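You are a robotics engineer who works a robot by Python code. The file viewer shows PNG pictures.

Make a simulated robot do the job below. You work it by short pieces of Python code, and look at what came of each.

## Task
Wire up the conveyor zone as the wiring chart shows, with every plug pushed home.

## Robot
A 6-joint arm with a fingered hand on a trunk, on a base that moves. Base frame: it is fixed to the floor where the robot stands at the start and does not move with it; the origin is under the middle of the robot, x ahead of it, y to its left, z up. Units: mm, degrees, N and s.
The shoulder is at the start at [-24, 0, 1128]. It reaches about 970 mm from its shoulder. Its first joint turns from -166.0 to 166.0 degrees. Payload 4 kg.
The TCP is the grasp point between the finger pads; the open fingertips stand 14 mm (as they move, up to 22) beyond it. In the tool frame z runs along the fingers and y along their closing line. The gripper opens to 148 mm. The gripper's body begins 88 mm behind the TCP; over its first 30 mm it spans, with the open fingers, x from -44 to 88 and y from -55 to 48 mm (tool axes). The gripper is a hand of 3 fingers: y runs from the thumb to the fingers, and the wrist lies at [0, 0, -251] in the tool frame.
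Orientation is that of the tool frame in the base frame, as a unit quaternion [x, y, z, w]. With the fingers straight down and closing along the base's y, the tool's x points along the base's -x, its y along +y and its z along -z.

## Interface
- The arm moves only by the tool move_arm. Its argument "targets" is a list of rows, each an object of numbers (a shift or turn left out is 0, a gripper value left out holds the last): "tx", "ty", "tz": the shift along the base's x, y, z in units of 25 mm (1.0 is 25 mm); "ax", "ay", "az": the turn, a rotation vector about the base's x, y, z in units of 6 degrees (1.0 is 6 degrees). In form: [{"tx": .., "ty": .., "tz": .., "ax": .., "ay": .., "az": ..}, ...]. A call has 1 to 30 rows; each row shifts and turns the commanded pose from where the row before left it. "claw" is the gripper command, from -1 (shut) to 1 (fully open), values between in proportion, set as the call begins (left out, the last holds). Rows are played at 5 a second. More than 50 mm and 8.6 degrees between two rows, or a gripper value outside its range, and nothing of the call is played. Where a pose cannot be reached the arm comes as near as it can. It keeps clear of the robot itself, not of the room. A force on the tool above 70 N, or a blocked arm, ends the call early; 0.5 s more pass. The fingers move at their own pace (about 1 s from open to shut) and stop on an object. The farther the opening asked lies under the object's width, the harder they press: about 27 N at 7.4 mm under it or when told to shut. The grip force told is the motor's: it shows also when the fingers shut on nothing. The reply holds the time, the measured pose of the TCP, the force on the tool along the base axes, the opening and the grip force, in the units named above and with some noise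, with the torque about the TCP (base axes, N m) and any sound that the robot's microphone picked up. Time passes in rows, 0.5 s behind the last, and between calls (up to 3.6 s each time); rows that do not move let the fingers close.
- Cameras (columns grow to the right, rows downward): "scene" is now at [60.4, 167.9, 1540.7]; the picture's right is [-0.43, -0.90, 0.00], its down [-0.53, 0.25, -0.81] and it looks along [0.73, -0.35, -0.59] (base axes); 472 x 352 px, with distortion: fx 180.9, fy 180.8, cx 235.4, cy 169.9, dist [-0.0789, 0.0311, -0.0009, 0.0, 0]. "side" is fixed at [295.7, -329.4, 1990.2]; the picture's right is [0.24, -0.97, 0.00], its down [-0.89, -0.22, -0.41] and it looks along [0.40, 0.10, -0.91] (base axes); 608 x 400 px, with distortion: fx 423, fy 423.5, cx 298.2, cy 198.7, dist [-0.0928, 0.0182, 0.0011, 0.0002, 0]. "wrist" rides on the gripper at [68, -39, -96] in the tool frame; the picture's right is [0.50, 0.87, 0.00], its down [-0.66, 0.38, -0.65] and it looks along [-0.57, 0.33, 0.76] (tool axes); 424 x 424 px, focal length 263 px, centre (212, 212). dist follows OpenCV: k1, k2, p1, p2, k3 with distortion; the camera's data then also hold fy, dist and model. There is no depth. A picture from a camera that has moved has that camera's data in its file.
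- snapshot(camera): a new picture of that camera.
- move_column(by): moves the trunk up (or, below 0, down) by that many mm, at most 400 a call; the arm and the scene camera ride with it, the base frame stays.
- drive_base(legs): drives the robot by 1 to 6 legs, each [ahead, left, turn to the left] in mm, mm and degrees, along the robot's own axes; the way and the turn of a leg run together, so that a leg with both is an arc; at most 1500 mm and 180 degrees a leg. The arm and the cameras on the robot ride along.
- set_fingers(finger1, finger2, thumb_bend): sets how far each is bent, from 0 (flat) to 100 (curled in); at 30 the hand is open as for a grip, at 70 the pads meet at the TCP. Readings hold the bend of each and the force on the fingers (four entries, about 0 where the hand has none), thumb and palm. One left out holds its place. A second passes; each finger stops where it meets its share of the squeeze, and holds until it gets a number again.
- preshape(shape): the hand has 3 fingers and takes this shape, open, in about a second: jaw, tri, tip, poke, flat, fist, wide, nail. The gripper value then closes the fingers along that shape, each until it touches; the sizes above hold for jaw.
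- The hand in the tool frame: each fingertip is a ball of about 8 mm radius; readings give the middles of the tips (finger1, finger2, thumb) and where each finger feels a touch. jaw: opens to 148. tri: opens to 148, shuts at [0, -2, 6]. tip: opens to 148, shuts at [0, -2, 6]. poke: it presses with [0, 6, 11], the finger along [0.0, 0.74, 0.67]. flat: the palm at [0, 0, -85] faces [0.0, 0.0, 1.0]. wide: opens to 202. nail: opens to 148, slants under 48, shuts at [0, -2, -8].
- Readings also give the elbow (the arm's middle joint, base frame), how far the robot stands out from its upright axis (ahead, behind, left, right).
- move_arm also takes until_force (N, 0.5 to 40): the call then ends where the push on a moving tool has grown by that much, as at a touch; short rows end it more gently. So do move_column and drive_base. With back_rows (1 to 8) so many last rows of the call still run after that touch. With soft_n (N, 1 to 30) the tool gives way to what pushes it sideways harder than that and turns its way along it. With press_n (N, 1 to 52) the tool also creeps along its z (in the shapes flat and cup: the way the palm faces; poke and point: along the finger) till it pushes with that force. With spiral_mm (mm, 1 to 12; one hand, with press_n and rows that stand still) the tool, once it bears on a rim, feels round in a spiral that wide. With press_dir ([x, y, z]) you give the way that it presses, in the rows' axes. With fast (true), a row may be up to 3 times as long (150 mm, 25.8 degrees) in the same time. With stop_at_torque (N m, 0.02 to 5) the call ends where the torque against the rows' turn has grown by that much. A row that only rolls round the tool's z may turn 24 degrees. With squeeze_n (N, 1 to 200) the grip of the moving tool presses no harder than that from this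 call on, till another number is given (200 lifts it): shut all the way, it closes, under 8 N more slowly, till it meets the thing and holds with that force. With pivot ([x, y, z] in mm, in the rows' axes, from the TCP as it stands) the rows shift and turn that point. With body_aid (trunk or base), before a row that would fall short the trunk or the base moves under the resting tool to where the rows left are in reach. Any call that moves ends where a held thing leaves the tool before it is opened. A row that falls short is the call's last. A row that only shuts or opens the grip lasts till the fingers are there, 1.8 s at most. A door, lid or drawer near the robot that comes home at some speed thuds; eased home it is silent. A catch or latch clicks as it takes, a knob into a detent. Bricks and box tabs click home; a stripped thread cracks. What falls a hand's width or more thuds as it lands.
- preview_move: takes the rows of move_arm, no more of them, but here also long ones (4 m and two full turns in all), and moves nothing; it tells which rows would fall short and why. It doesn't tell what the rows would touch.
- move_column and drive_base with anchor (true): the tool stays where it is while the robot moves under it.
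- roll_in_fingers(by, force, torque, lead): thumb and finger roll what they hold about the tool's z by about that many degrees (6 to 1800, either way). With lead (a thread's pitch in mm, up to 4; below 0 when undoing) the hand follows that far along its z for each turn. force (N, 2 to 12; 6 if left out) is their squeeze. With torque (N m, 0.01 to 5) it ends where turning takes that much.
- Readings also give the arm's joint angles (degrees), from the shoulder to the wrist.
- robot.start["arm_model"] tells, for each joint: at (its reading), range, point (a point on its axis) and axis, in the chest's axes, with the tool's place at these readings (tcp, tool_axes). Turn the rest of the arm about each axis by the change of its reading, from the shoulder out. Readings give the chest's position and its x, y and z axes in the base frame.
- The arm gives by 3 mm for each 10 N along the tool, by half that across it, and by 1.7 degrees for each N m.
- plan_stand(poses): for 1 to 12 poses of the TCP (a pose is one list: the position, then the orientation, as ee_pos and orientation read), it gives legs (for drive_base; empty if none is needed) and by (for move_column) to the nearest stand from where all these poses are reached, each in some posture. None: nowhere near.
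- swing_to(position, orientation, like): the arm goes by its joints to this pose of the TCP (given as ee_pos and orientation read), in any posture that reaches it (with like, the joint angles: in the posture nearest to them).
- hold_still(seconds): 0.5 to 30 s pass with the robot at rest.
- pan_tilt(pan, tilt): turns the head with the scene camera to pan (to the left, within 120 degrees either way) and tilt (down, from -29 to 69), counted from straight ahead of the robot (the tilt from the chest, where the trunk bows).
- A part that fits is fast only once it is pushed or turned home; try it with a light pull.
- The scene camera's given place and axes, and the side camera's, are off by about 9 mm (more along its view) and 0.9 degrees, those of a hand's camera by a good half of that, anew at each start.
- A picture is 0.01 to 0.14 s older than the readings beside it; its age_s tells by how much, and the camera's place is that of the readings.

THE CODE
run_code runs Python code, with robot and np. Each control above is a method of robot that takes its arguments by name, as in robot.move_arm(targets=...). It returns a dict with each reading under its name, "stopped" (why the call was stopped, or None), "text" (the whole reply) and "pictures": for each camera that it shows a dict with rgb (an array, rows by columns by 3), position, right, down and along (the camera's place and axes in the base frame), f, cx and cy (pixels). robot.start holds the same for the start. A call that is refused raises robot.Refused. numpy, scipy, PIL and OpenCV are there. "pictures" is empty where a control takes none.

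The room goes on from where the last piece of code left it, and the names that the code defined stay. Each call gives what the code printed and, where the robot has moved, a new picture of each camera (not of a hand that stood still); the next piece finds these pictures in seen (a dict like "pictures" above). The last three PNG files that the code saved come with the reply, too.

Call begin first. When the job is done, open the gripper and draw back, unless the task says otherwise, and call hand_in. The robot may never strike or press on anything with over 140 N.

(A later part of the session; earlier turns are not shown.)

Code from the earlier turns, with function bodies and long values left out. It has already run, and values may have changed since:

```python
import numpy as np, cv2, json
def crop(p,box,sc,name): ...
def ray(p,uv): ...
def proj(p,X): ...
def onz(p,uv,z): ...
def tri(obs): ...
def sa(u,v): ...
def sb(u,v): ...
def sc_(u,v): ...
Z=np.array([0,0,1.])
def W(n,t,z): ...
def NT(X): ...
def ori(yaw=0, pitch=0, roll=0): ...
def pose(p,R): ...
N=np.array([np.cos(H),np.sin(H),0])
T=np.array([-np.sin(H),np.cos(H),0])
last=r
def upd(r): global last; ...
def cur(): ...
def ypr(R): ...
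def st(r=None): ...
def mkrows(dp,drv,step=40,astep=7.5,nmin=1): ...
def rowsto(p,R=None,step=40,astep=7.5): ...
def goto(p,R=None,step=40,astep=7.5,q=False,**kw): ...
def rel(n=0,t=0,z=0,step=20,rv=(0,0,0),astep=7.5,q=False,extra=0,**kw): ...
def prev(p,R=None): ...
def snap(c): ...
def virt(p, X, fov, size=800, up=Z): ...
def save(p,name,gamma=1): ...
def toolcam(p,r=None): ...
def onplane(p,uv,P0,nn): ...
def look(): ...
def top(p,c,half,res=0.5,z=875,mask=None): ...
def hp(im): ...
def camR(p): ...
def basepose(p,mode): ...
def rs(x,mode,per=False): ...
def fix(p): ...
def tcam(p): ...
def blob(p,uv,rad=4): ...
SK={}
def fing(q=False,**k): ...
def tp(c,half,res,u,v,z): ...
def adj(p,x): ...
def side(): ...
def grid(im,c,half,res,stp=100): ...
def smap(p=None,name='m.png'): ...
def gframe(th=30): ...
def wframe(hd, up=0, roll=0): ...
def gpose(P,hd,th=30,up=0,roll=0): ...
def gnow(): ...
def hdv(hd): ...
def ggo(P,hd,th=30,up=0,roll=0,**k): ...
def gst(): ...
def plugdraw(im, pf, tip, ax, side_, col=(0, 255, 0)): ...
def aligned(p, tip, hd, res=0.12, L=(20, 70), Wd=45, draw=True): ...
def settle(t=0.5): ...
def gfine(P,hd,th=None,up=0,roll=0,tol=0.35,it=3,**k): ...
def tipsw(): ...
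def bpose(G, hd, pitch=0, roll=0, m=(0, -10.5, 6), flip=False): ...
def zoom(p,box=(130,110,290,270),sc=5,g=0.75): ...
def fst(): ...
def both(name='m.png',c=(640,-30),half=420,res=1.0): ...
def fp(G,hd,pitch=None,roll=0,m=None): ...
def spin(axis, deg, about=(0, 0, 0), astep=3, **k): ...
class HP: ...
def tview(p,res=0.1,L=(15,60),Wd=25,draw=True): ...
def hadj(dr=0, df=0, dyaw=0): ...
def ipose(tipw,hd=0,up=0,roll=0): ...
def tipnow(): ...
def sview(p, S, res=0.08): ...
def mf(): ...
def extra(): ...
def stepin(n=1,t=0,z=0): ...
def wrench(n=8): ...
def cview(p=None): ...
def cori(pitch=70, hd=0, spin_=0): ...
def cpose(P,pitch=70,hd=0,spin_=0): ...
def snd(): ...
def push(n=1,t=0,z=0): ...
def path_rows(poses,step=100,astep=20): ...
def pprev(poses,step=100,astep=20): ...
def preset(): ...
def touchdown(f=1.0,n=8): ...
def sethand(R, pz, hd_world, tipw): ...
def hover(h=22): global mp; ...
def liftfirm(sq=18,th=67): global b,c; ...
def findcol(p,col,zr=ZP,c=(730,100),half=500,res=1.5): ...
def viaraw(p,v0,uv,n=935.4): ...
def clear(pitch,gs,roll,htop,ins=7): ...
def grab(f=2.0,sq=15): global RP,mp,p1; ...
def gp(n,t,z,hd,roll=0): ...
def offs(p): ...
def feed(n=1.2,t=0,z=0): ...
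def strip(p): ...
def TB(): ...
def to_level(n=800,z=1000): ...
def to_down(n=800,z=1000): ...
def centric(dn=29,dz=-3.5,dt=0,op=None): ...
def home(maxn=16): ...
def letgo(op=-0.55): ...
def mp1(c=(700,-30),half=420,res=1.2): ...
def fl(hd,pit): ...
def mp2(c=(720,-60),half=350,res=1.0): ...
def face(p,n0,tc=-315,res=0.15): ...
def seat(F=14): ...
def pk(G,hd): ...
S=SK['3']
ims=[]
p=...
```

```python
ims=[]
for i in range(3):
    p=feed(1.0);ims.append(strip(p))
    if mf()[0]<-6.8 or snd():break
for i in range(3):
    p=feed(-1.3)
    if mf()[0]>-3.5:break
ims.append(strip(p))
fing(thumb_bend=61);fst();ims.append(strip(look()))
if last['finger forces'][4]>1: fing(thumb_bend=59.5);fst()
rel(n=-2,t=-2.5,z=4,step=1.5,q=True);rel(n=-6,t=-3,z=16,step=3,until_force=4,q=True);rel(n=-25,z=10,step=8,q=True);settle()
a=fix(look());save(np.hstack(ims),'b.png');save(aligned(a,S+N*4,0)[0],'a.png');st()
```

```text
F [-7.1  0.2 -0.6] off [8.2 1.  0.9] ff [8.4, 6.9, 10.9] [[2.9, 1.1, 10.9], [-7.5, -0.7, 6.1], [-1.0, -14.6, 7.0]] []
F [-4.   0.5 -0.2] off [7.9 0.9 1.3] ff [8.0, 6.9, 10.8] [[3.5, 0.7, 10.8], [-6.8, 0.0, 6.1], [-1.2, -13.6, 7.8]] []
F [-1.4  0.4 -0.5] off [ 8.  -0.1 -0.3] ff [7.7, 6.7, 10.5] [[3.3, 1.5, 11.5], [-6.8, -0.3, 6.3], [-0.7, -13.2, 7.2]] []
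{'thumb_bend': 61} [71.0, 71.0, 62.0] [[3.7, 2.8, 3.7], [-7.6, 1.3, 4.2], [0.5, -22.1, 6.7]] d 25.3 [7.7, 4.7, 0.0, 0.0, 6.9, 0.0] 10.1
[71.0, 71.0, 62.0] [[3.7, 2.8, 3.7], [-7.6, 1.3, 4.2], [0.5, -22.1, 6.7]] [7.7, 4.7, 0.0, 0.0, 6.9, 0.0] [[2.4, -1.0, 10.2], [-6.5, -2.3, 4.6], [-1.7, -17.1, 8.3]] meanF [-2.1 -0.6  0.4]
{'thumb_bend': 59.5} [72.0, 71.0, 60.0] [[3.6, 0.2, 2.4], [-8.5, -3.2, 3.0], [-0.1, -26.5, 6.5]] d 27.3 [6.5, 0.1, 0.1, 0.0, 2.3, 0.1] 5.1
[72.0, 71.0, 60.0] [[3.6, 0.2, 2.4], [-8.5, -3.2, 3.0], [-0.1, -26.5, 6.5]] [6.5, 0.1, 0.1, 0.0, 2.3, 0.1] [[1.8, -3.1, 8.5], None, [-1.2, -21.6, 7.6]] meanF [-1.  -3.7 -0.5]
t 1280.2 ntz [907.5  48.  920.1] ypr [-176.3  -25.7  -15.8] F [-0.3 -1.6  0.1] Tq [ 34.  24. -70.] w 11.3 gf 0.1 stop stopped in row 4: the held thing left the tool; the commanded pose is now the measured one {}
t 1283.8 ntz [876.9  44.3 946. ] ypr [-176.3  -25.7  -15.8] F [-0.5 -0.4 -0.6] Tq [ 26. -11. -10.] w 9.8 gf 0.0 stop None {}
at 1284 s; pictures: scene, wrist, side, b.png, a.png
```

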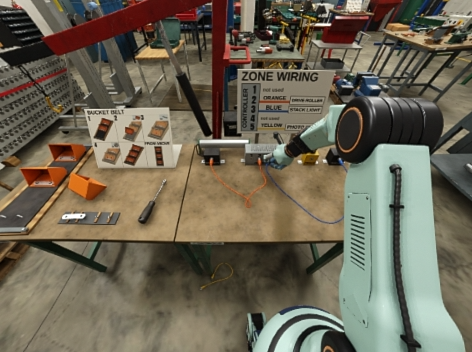

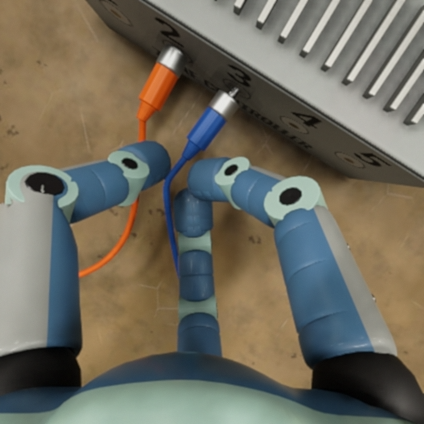

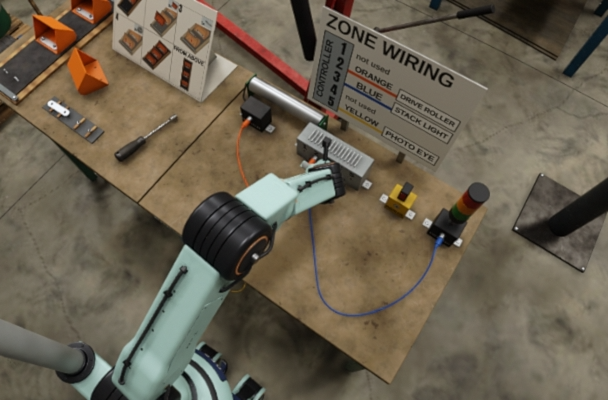

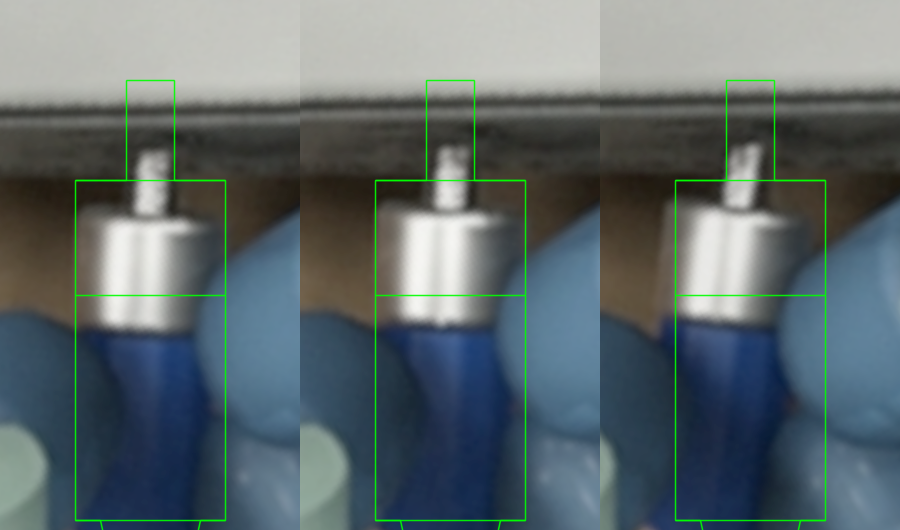

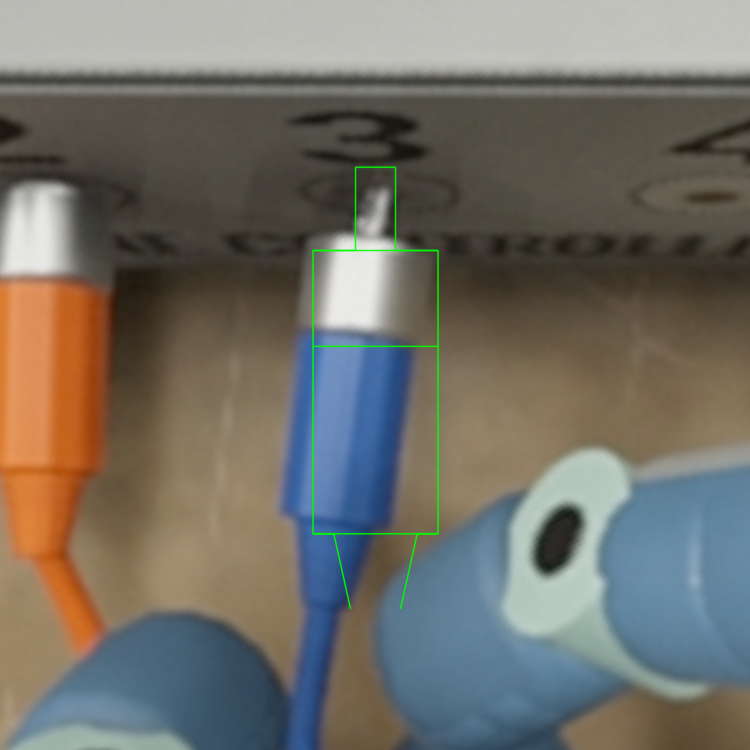

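```python
goto(W(790,30,1000),fl(0,25),step=20,astep=4,q=True)
upd(robot.preshape(shape='tip'));upd(robot.move_arm(targets=[dict(tx=0.)]*5,claw=-0.6,squeeze_n=25));fst()
if to_level():
    goto(*cpose(S-N*75+Z*35),step=15,q=True);settle();st();print(last['joint angles'])
    p=look();q=tcam(p)
    a=fix(p);save(virt(a,S-N*25,45,750)['rgb'],'a.png',.7)
    for sp in(0,15,-15):
        P_,R_=cpose(S-N*32+T*3-Z*3,70,6,sp);print(sp,np.array([NT(P_+R_.apply(f)) for f in last['fingertips']]).tolist())
    for uv in[(139,168),(55,187)]:print(onplane(q,uv,np.array([9,0,0.]),np.array([1.,0,0])))
```

```text
[62.0, 62.0, 62.0] [[20.2, 10.9, 6.4], [-18.9, 11.6, 6.6], [-0.6, -23.1, 5.9]] [0.0, 0.1, 0.0, 0.1, 0.0, 0.0] None meanF [-0.1 -0.1  0. ]
[0.5, 34.7, 0.0, 133.1, -0.7, -63.0, 60.1]
t 1297.1 ntz [854.2  61.  946.2] ypr [-168.8  -67.3   28. ] F [-0.2 -0.1 -1.3] Tq [-4.  9. 20.] w 29.1 gf 0.1 stop None {}
[-5.7, 45.7, 0.0, 120.2, 6.2, -61.2, 58.4]
0 [[911.4090196091892, 64.91625264775803, 929.1232298892103], [902.3039751799708, 43.692030050826, 897.5642289370597], [897.041354977086, 82.55591840638462, 896.3924736354458]]
15 [[911.824299701602, 58.966296863071335, 928.5491868208537], [900.3547688943466, 46.90536062078519, 893.1610012214063], [898.6596715644185, 85.19192721721026, 901.5714389804992]]
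-15 [[910.4665983070354, 70.76555585859008, 928.2279920011575], [904.3592715248265, 41.82578137148892, 902.6442078359673], [895.8431859362057, 78.61379602822463, 891.9864283363211]]
[  9.  -34.8 -14.8]
[  9.  -54.4 -41.4]
at 1298 s; pictures: scene, wrist, side, a.png
```

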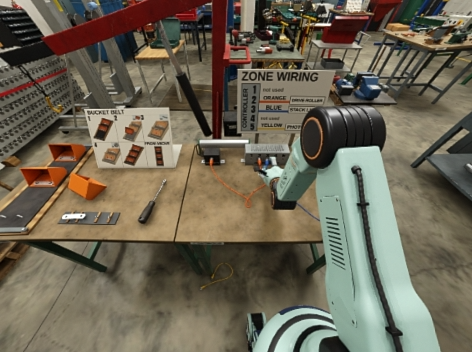

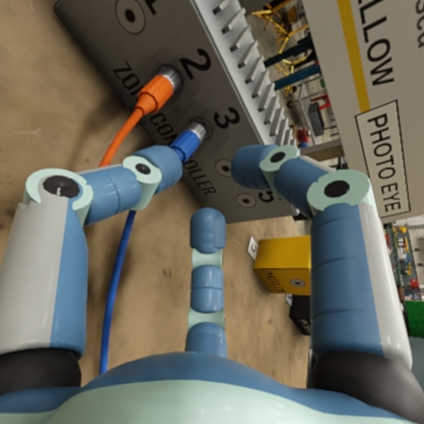

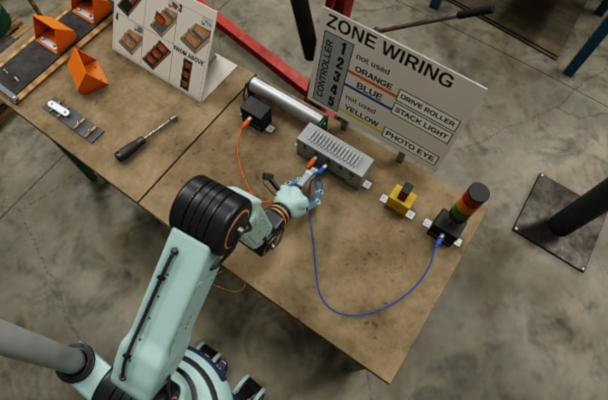

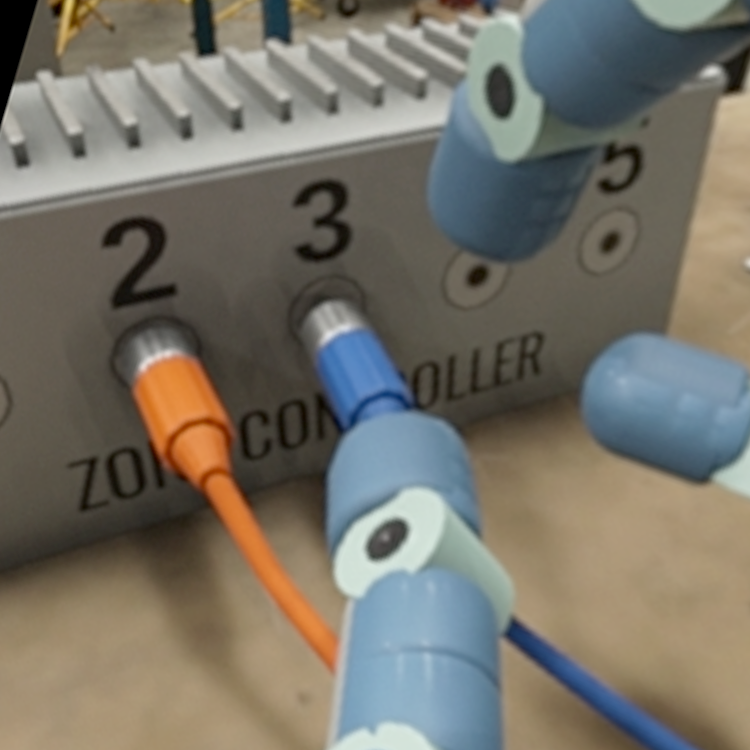

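```python
def cdown(dn,dz,dt,hd=0,sp=0):
    goto(*cpose(S-N*(dn+3)+Z*27+T*dt,70,hd,sp),step=8,astep=3,until_force=3,q=True);settle()
    goto(*cpose(S-N*dn+Z*dz+T*dt,70,hd,sp),step=3,until_force=2.5,q=True);settle();fst();print(tipsw())
    a=fix(look());save(virt(a,S-N*25,50,750)['rgb'],'a.png',.7)
def cshut():
    upd(robot.move_arm(targets=[dict(tx=0.)]*8,claw=-1,squeeze_n=25));settle(1);fst();print(last['gripper_force'],tipsw().mean(0)-NT(S));wrench(3)
    a=fix(look());save(virt(a,S-N*25,50,750)['rgb'],'a.png',.7)
cdown(31,-3,2.5,5,-8)
```

```text
[62.0, 62.0, 62.0] [[20.2, 10.9, 6.4], [-18.9, 11.6, 6.6], [-0.6, -23.1, 5.9]] [0.1, 0.0, 0.0, 0.0, 0.0, 0.0] None meanF [-0.2 -0.2  0.2]
[[913.8  67.4 926.5]
 [905.8  42.1 897.8]
 [899.4  80.3 891.7]]
at 1304 s; pictures: scene, wrist, side, a.png
```

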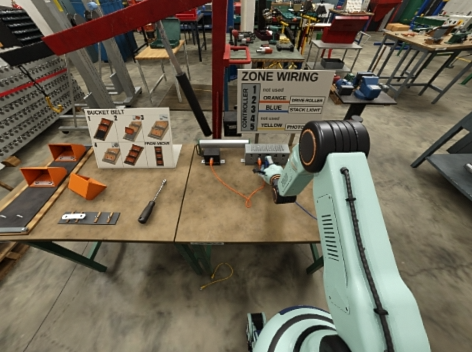

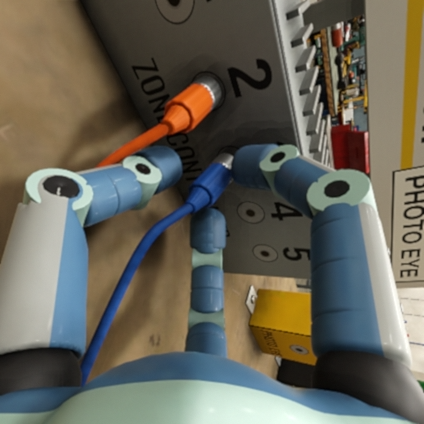

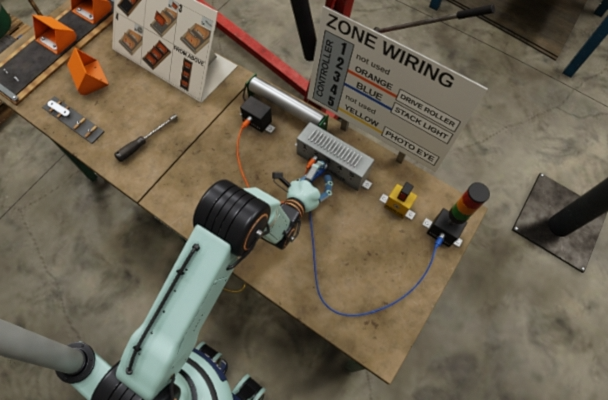

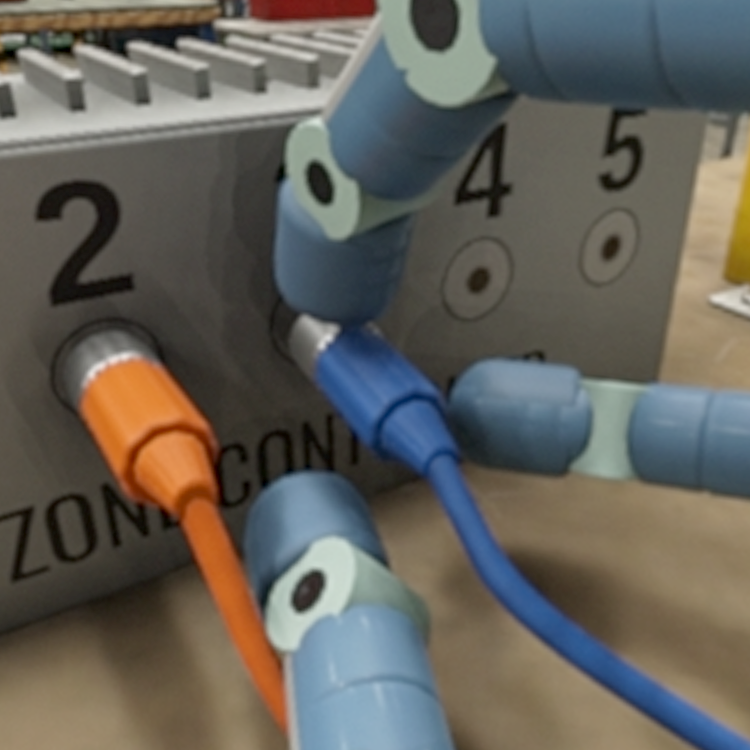

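```python
rel(z=1.5,t=-0.5,step=1,q=True);cshut()
```

```text
[67.0, 68.0, 68.0] [[11.5, 7.7, 6.4], [-10.0, 7.2, 4.4], [-0.2, -9.1, 5.0]] [23.9, 22.2, 0.0, 0.0, 22.6, 0.0] [[7.2, 6.5, 8.2], [-6.1, 4.5, 5.5], [0.4, -4.5, 4.0]] meanF [1.2 0.3 2.6]
24.8 [-31.7   1.1  -1.2]
F [1.2 0.2 2.7] Q tcp [  -2.2 -104.6   13.3] Q about socket [ 3.  -6.4  3.1]
at 1310 s; pictures: scene, wrist, side, a.png
```

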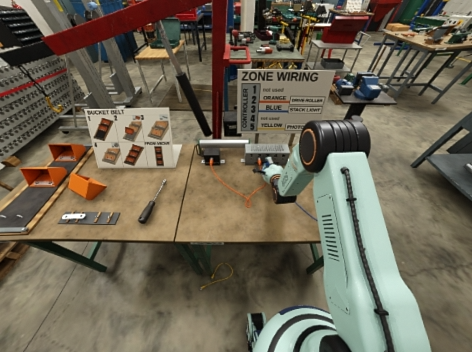

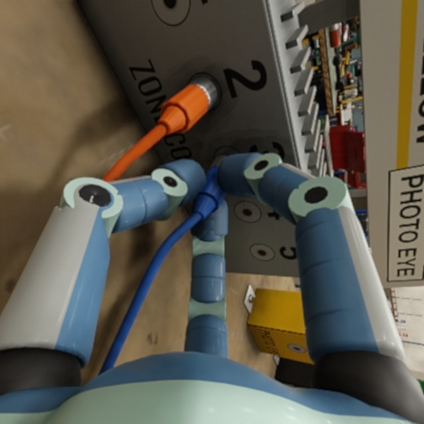

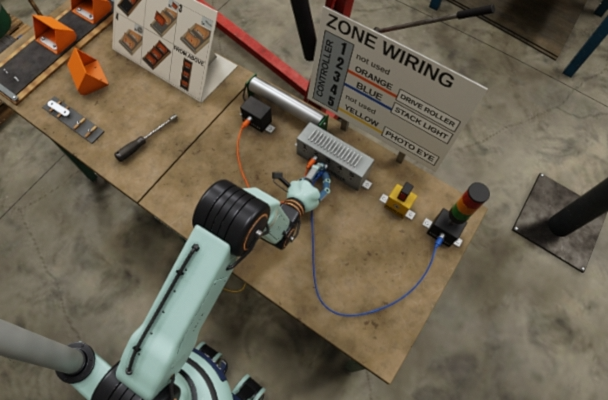

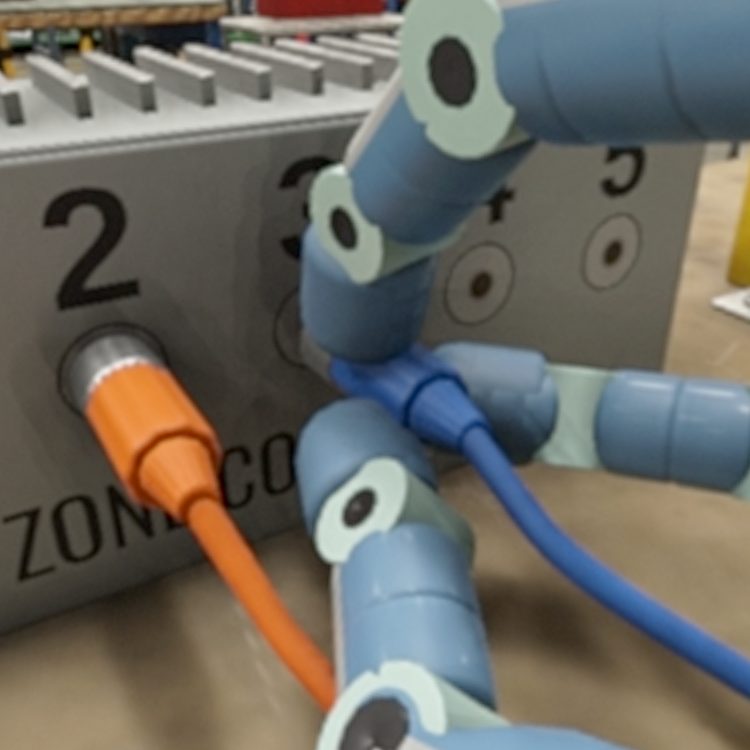

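```python
push(1.0,0,1.5)
ok=home();print(ok)
if ok: seat(13)
a=fix(look());save(virt(a,S-N*25,50,750)['rgb'],'a.png',.7)
```

```text
F [-1.5 -0.   0.5] tcp [898.8  62.9 911.8] tips [903.8  62.3 911.7] ff [20.5, 21.1, 21.7] []
F [-3.5  0.1  0.7] tcp [899.4  61.4 912.6] tips [904.6  61.1 912.3] ff [23.4, 23.4, 24.2] []
F [-5.   0.1  1.5] tcp [899.4  61.5 912.5] tips [904.6  61.2 912.2] ff [24.2, 23.5, 24.2] []
F [-7.6  0.   2.2] tcp [900.9  62.1 912.3] tips [906.1  61.8 912. ] ff [25.3, 24.2, 24.9] []
F [-8.9  0.9  1.9] tcp [901.3  61.8 912.4] tips [906.5  61.5 912.1] ff [25.3, 24.1, 25.4] []
F [-11.2   0.4   2.4] tcp [901.2  62.2 913.7] tips [906.3  61.9 913.4] ff [26.1, 24.5, 25.8] []
F [-13.3   0.7   2. ] tcp [901.6  62.4 913.9] tips [906.8  62.1 913.6] ff [26.2, 24.8, 26.2] []
F [-14.    0.6   2.3] tcp [902.6  63.7 913.3] tips [907.8  63.4 913. ] ff [26.4, 25.1, 26.4] []
F [-15.9   0.7   1.7] tcp [903.   63.9 913.4] tips [908.2  63.4 912.6] ff [26.5, 25.1, 26.8] []
F [-12.3   0.5   1. ] tcp [906.7  62.6 911.4] tips [911.6  62.1 910. ] ff [25.8, 25.2, 26.4] ['heard: snap']
F [-13.8   0.4   1.9] tcp [907.2  62.7 911.2] tips [912.1  62.2 909.8] ff [26.8, 25.2, 26.4] []
F [-17.6   0.6   2.5] tcp [907.1  62.8 912.6] tips [912.1  62.3 911.2] ff [28.1, 25.3, 27.2] []
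F [-13.6   0.2   2.1] tcp [907.1  62.8 912.5] tips [912.   62.3 911.1] ff [27.2, 25.2, 26.5] []
F [-11.6   0.1   2.1] tcp [906.9  62.8 912.5] tips [911.9  62.4 911.1] ff [26.9, 25.1, 26.2] []
F [-7.3  0.3  1.9] tcp [906.8  62.9 912.4] tips [911.7  62.4 911. ] ff [26.4, 24.9, 25.5] []
F [-5.4  1.5  1.9] tcp [906.2  60.7 912.3] tips [910.9  60.6 911.1] ff [26.4, 24.1, 25.7] []
F [-3.1  0.4  1.6] tcp [906.2  60.9 912.2] tips [911.   60.8 911.5] ff [26.2, 24.4, 24.8] []
F [1.4 0.1 2.6] tcp [905.9  62.8 911.4] tips [911.4  62.8 910.6] ff [24.3, 21.9, 22.2] []
F [4.5 0.  1.5] tcp [905.8  62.8 911.6] tips [911.3  62.8 910.8] ff [23.2, 21.7, 22.0] []
F [ 0.1 -0.1  1.3] tcp [905.8  62.9 911.8] tips [911.2  62.8 910.7] ff [17.4, 16.3, 16.5] []
True
F [-3.8 -0.2  0.1] tcp [907.6  61.9 912.3] tips [912.7  61.6 911.2] ff [23.0, 21.9, 23.2] []
F [-5.9 -0.2  0.1] tcp [907.7  62.  912.4] tips [912.8  61.6 911.3] ff [23.2, 22.2, 23.7] []
F [-10.5  -0.    0.9] tcp [908.   62.  912.6] tips [912.9  61.2 911.4] ff [24.4, 22.7, 24.6] []
F [-14.5   0.3   2.7] tcp [906.7  63.3 911. ] tips [911.5  62.5 909.8] ff [27.1, 23.2, 25.1] []
F [-9.  -0.2  0.5] tcp [906.5  63.3 911. ] tips [911.4  62.6 909.8] ff [24.5, 23.1, 24.7] []
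F [-6.2  0.  -0.1] tcp [906.4  63.3 911. ] tips [911.3  62.5 909.8] ff [24.4, 23.0, 24.4] []
F [-4.3  0.3  0.1] tcp [906.3  63.1 911. ] tips [911.2  62.4 909.8] ff [24.0, 22.8, 24.1] []
F [-1.1 -0.1  0.1] tcp [904.6  61.5 912.3] tips [910.   61.1 911. ] ff [17.0, 16.7, 17.1] []
at 1348 s; pictures: scene, wrist, side, a.png
```

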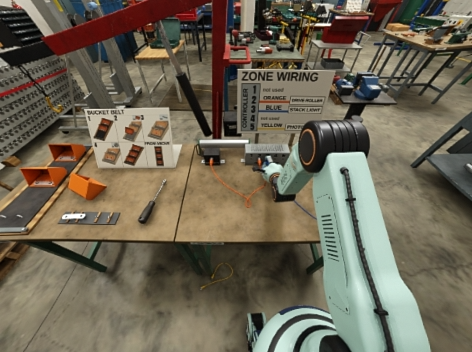

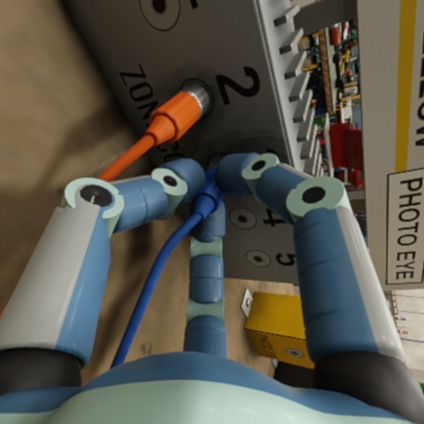

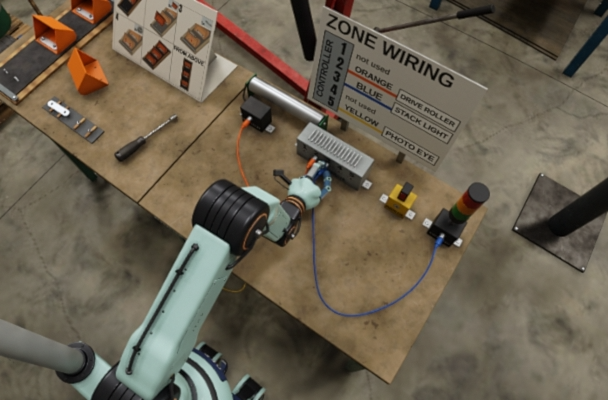

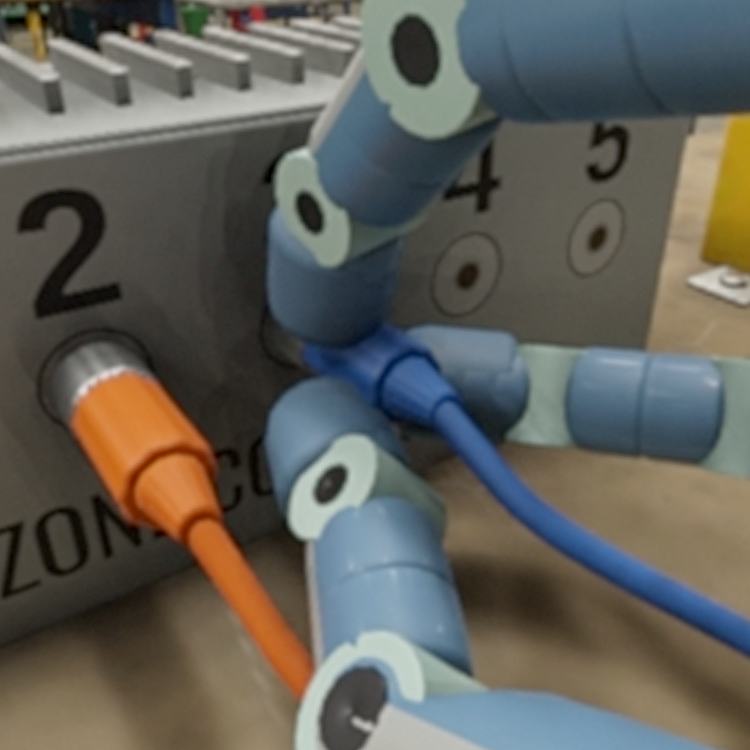

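```python
upd(robot.move_arm(targets=[dict(tx=0.)]*6,claw=-0.62));fst();print(snd())
rel(n=-8,z=3,step=3,until_force=3,q=True);rel(n=-4,z=25,step=5,until_force=3,q=True);rel(n=-40,z=15,step=10,q=True)
if to_down():
    goto(W(865,50,985),fl(0,10),step=20,astep=4,q=True);settle()
    a=fix(look());i1=aligned(a,np.array(SK['3'])+N*10,0,Wd=60)[0];save(i1,'a.png')
    goto(W(760,16,1080),fl(0,10),step=25,astep=4,q=True);both()
```

```text
[62.0, 62.0, 62.0] [[20.1, 10.8, 6.2], [-18.0, 10.9, 5.5], [0.1, -22.3, 6.6]] [0.1, 0.0, 0.1, 0.0, 0.0, 0.0] None meanF [-0.3 -0.1 -0.1]
[]
[0.7, 25.9, 0.0, 107.8, 1.9, 16.1, 57.4]
at 1363 s; pictures: scene, wrist, side, a.png, m.png
```

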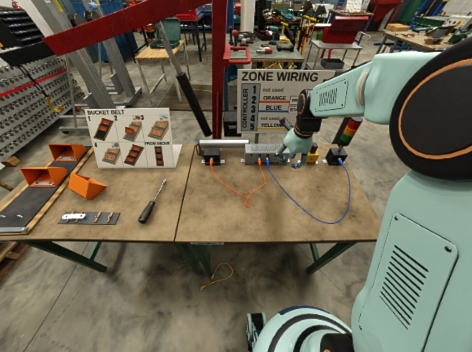

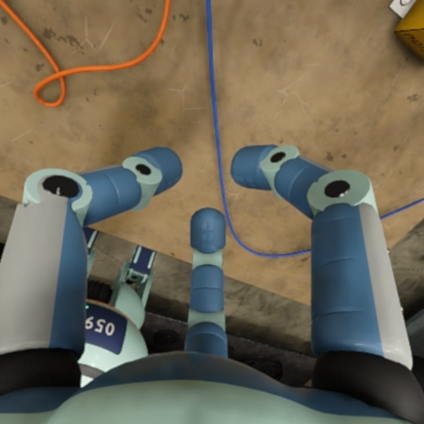

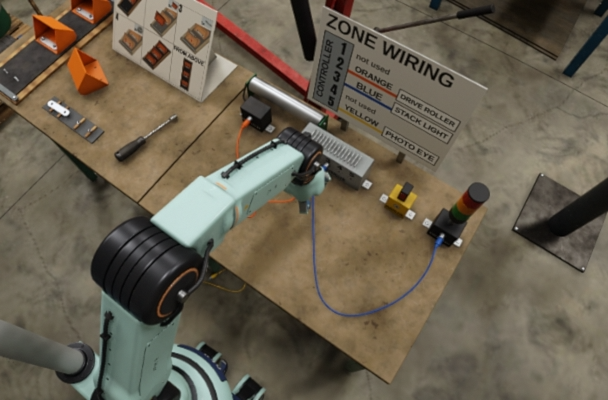

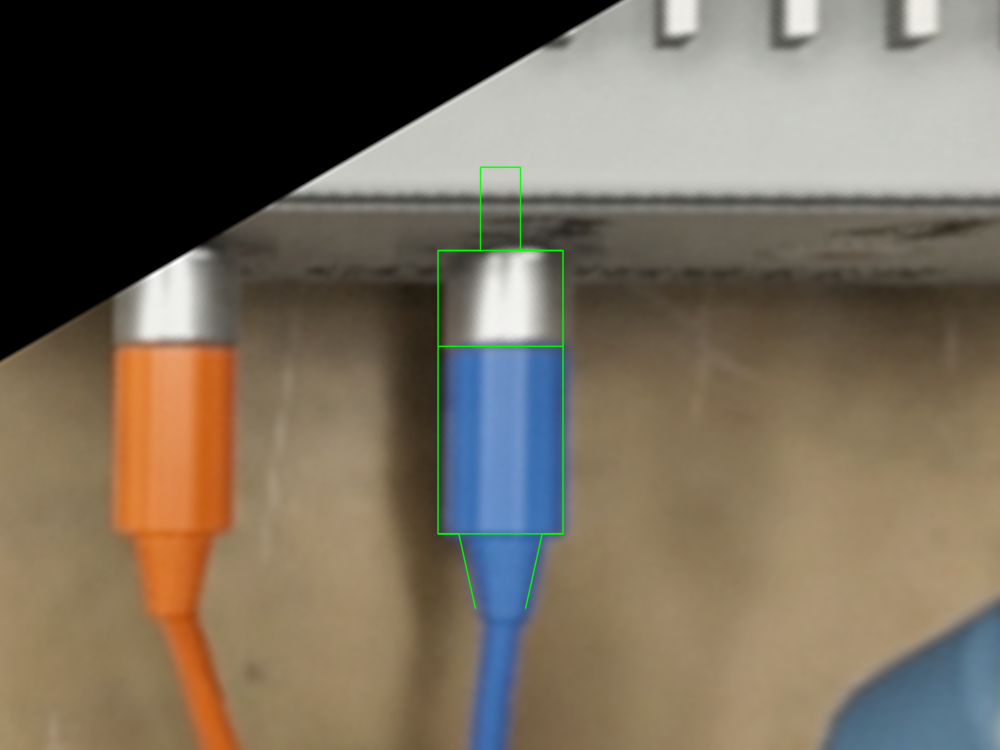

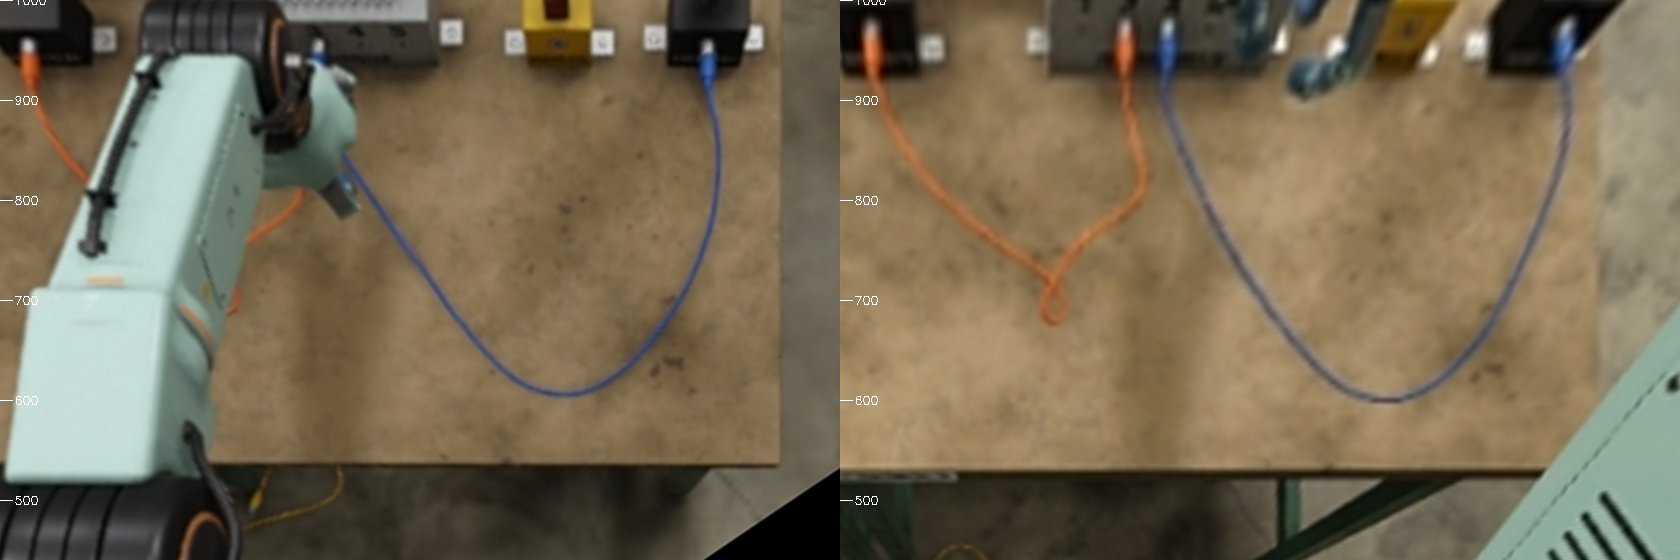

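```python
goto(W(680,16,1080),fl(0,0),step=25,astep=4,q=True)
ims=[]
for pan,tilt in[(115,55),(60,60),(15,60)]:
    r=upd(robot.pan_tilt(pan=pan,tilt=tilt));p=snap('scene');ims.append(p['rgb'])
save(np.hstack(ims),'a.png',.8)
pf=p;c=(500,400)
save(np.hstack([grid(top(x,c,300,0.8,z=7),c,300,0.8) for x in(side(),pf)]),'m.png',.7)
G=W(506,443,7.5);R_=fl(118,0);print(robot.plan_stand(poses=[list(G+Z*3)+list(R_.as_quat()),list(G+Z*100)+list(R_.as_quat())])['text'])
```

```text
legs: None
by: None
at 1370 s; pictures: scene, wrist, side, a.png, m.png
```

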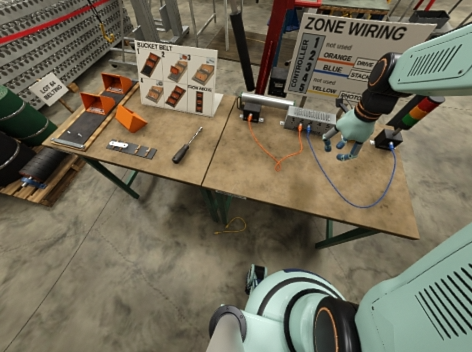

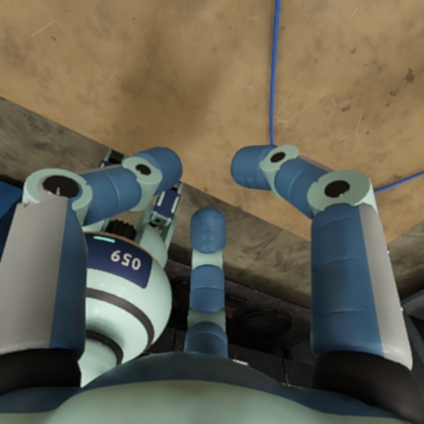

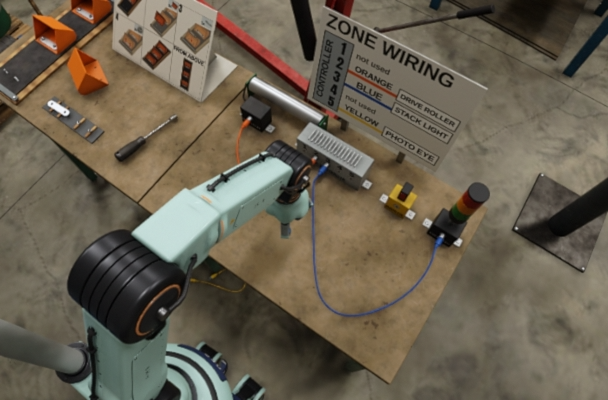

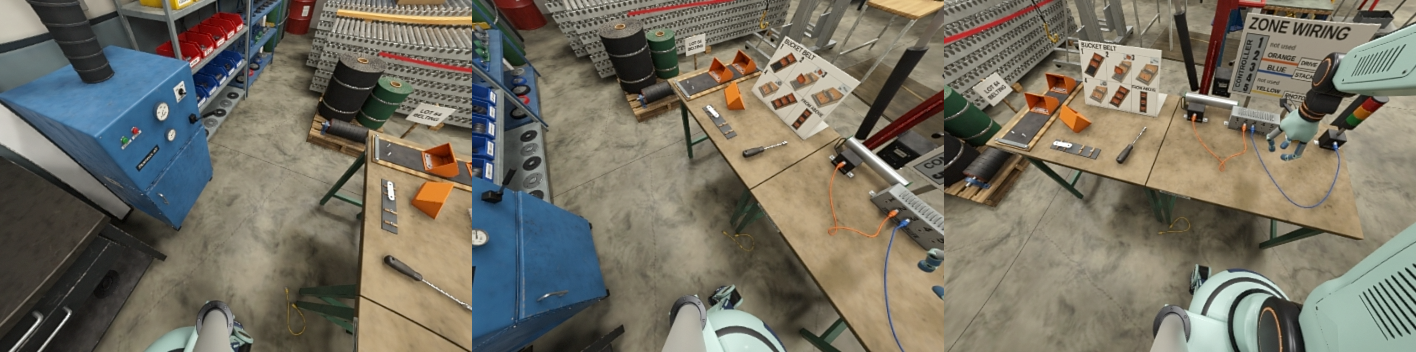

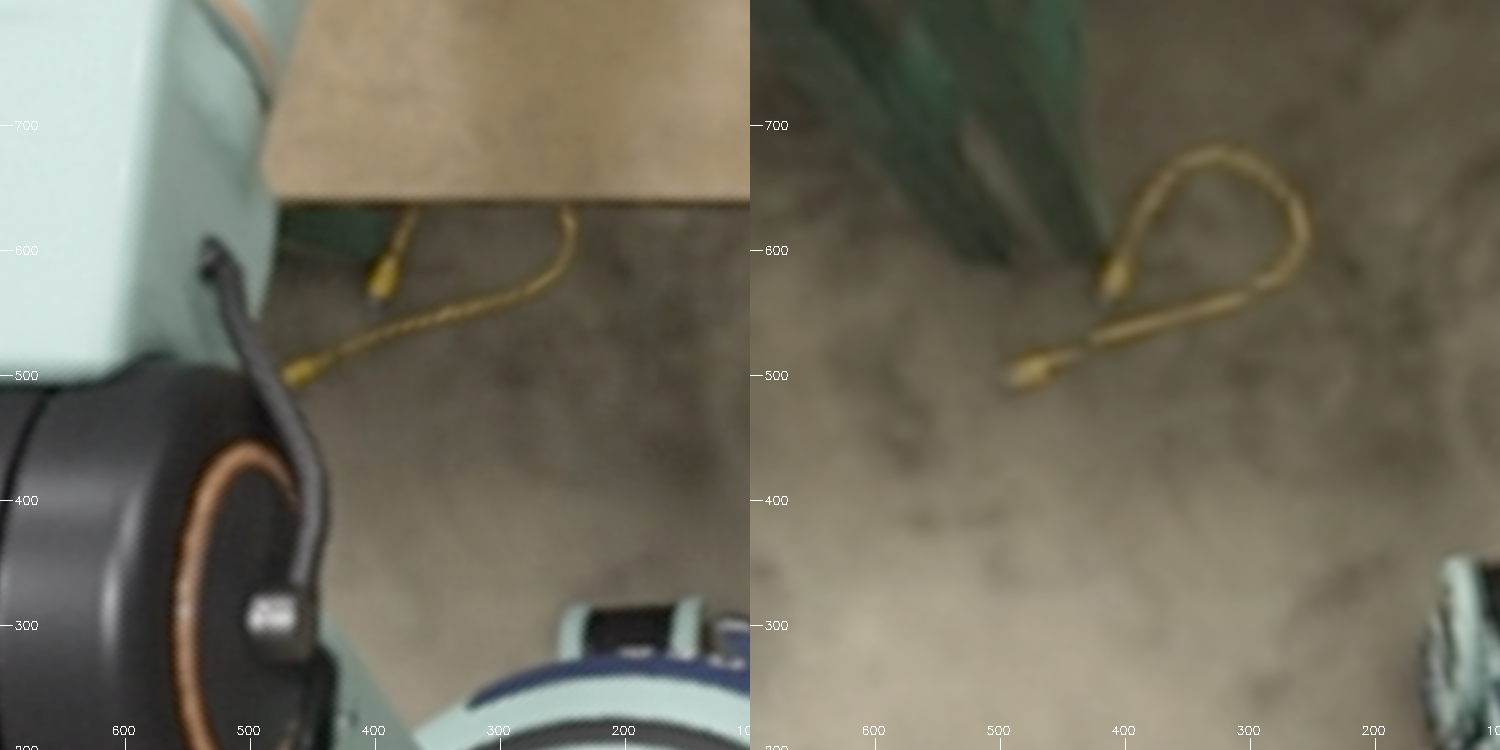

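```python
import time
t0=time.time()
for z in(12,50,100,150,200,300):
    for hd_,pit in((118,0),(180,0),(180,-20)):
        R_=fl(hd_,pit);G=W(506,443,z)
        r=robot.plan_stand(poses=[list(G)+list(R_.as_quat())]);print(z,hd_,pit,r['legs'],r['by'])
print(time.time()-t0)
print(last['text'])
```

```text
12 118 0 None None
12 180 0 None None
12 180 -20 None None
50 118 0 None None
50 180 0 None None
50 180 -20 None None
100 118 0 [[0.0, 525.0, 0.0], [0.0, 0.0, 15.0]] -200.0
100 180 0 [[0.0, 525.0, 0.0], [0.0, 0.0, 15.0]] -200.0
100 180 -20 [[0.0, 300.0, 0.0], [0.0, 0.0, 30.0]] -200.0
150 118 0 [[75.0, 300.0, 0.0]] -200.0
150 180 0 [[75.0, 375.0, 0.0]] -200.0
150 180 -20 [[0.0, 375.0, 0.0]] -200.0
200 118 0 [[75.0, 225.0, 0.0]] -200.0
200 180 0 [[150.0, 150.0, 0.0]] -200.0
200 180 -20 [[150.0, 150.0, 0.0]] -200.0
300 118 0 [[75.0, 75.0, 0.0]] -200.0
300 180 0 [[75.0, 75.0, 0.0]] -200.0
300 180 -20 [] -300.0
9.877103090286255
time_s: 1370.1
ee_pos: [640.0, -230.0, 1079.5]
orientation: [0.983, -0.184, 0.0, -0.002]
contact_force: [0.3, -0.8, 0.2]
torque: [0.01, -0.03, 0.01]
gripper_width: 29.6
gripper_force: 0.1
shape: tip
bend: [62.0, 62.0, 62.0]
finger forces: [0.0, 0.0, 0.0, 0.0, 0.0, 0.1]
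fingertips: [[20.1, 10.8, 6.2], [-18.0, 10.9, 5.5], [0.1, -22.3, 6.6]]
joint angles: [0.4, 14.6, 0.0, 105.9, 0.4, 54.6, 89.3]
elbow: [356.1, -117.3, 1498.1]
trunk travel left (down, up): [-306.0, 11.0]
robot x, y, heading: [218.7, -67.5, -21.4]
stands out: [548.0, 260.0, 350.0, 260.0]
chest position: [178.2, -50.4, 1161.2]
chest axes: [[0.9282, -0.3615, -0.0879], [0.3629, 0.9318, 0.0], [0.0819, -0.0319, 0.9961]]
head pan, tilt: [15.1, 60.0]
at 1370 s; pictures: scene, wrist, side
```

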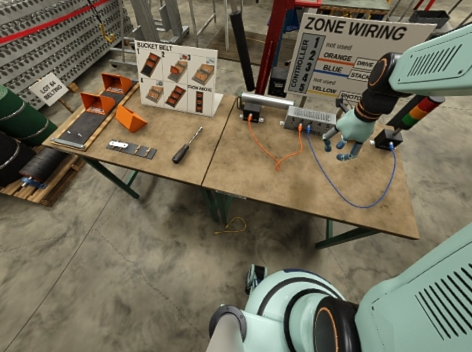

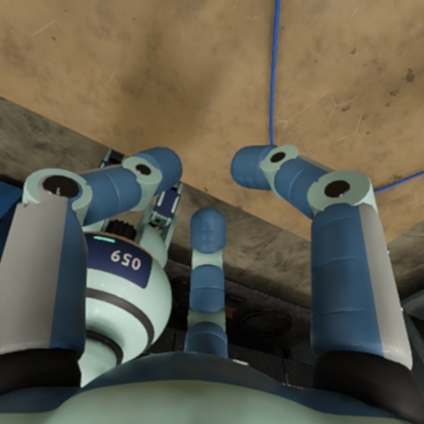

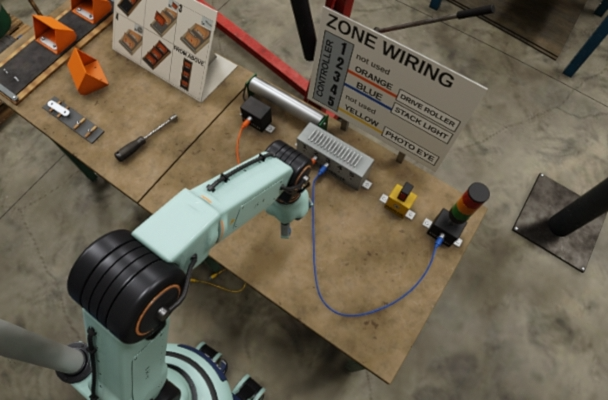

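```python
c=(0,300);ims=[]
for pan,tilt in[(120,60),(70,62),(-120,60)]:
    r=upd(robot.pan_tilt(pan=pan,tilt=tilt));p=snap('scene');ims.append(grid(top(p,c,900,3,z=0),c,900,3,200))
save(np.hstack(ims),'m.png',.8)
upd(robot.pan_tilt(pan=0,tilt=60))
```

```text
at 1379 s; pictures: scene, wrist, side, m.png
```

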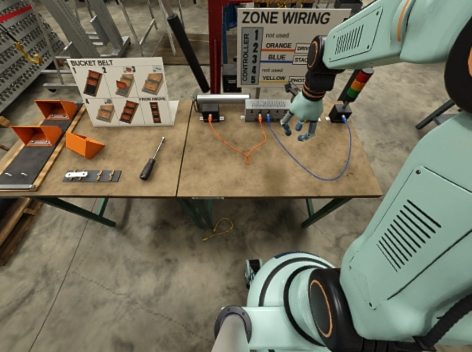

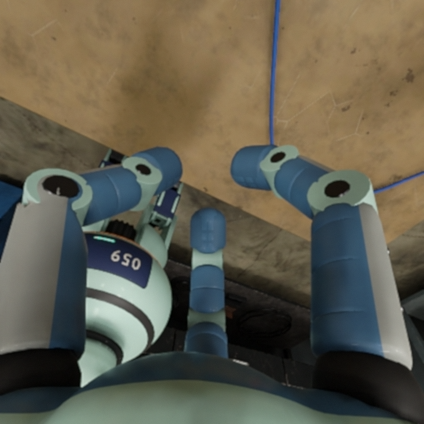

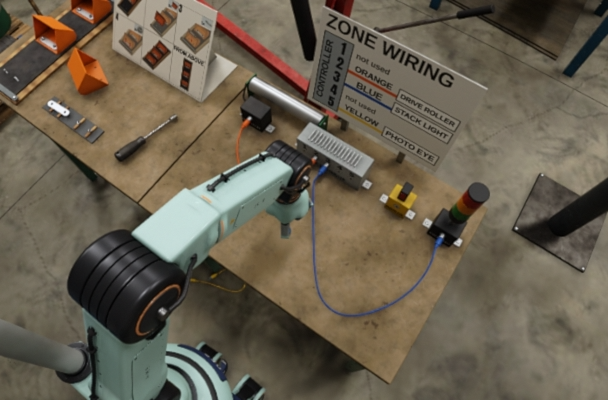

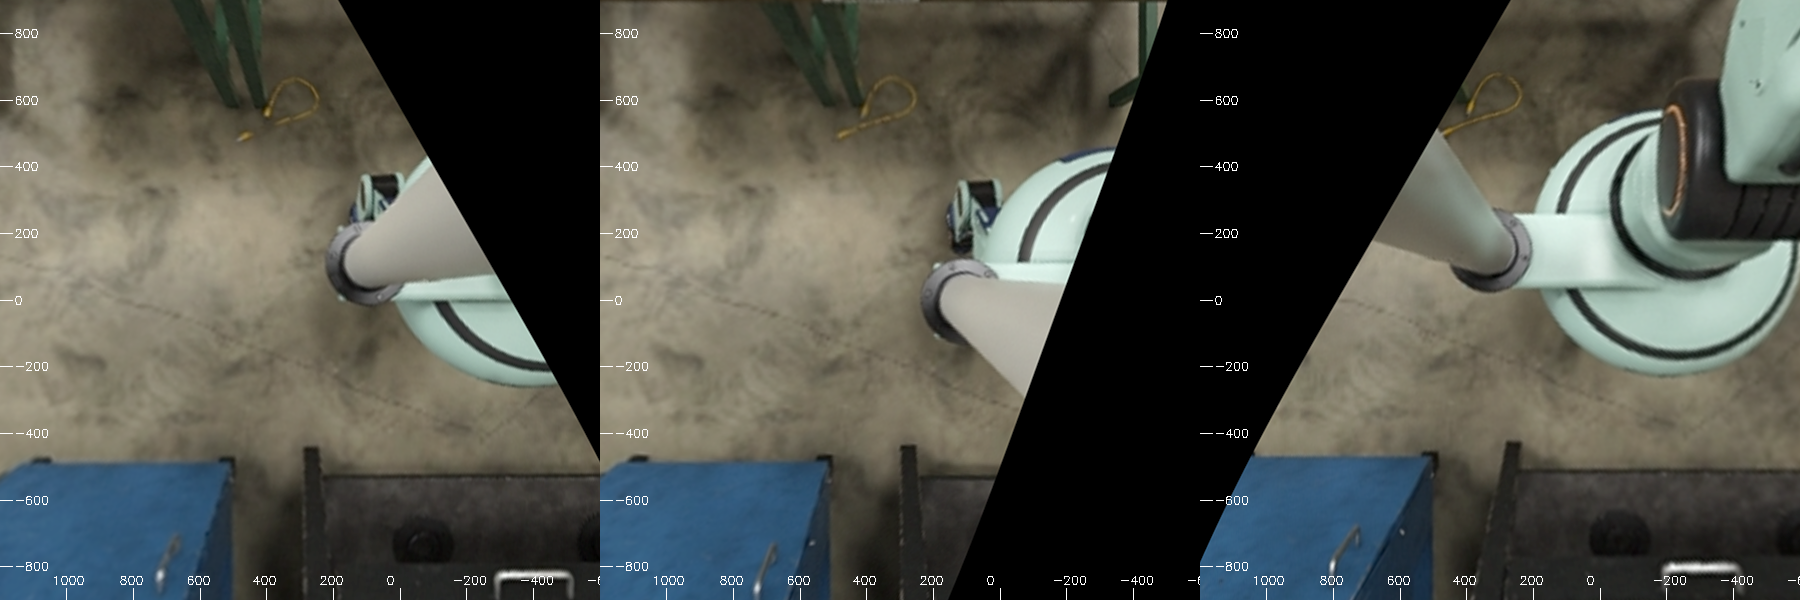

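```python
goto(W(660,16,1100),fl(118,0),step=25,astep=7,q=True)
upd(robot.drive_base(legs=[[-120,60,0],[-150,370,0]]));st();b=last['robot x, y, heading'];print(b,NT(np.array([b[0],b[1],0])))
if NT(cur()[0])[0]<420:
    upd(robot.move_column(by=-320));print(last['text'])
```

```text
t 1388.2 ntz [ 392.4  444.2 1099.2] ypr [-62.   -0.2   0.3] F [ 0.3  0.6 -0.2] Tq [-21. -30.  10.] w 29.6 gf 0.0 stop None {}
[124.7, 428.7, -21.0] [-39.5 444.7   0. ]
time_s: 1392.4
ee_pos: [527.1, 270.7, 793.3]
orientation: [0.664, 0.747, 0.002, -0.001]
contact_force: [0.1, 0.3, -0.1]
torque: [0.02, -0.03, -0.01]
gripper_width: 29.6
gripper_force: 0.0
shape: tip
bend: [62.0, 62.0, 62.0]
finger forces: [0.1, 0.0, 0.1, 0.0, 0.0, 0.1]
fingertips: [[20.1, 10.8, 6.2], [-18.0, 10.9, 5.5], [0.1, -22.3, 6.6]]
joint angles: [0.7, 1.7, 0.0, 107.7, 0.5, 56.6, -28.8]
elbow: [238.1, 384.5, 1200.3]
out of reach, approached as far as the arm can: row 1
trunk travel left (down, up): [0.0, 317.0]
robot x, y, heading: [124.7, 428.9, -21.0]
stands out: [494.0, 307.0, 335.0, 260.0]
chest position: [83.9, 445.2, 858.9]
chest axes: [[0.9052, -0.3491, -0.2426], [0.3598, 0.933, 0.0], [0.2263, -0.0873, 0.9701]]
head pan, tilt: [0.0, 60.1]
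at 1392 s; pictures: scene, wrist, side
```

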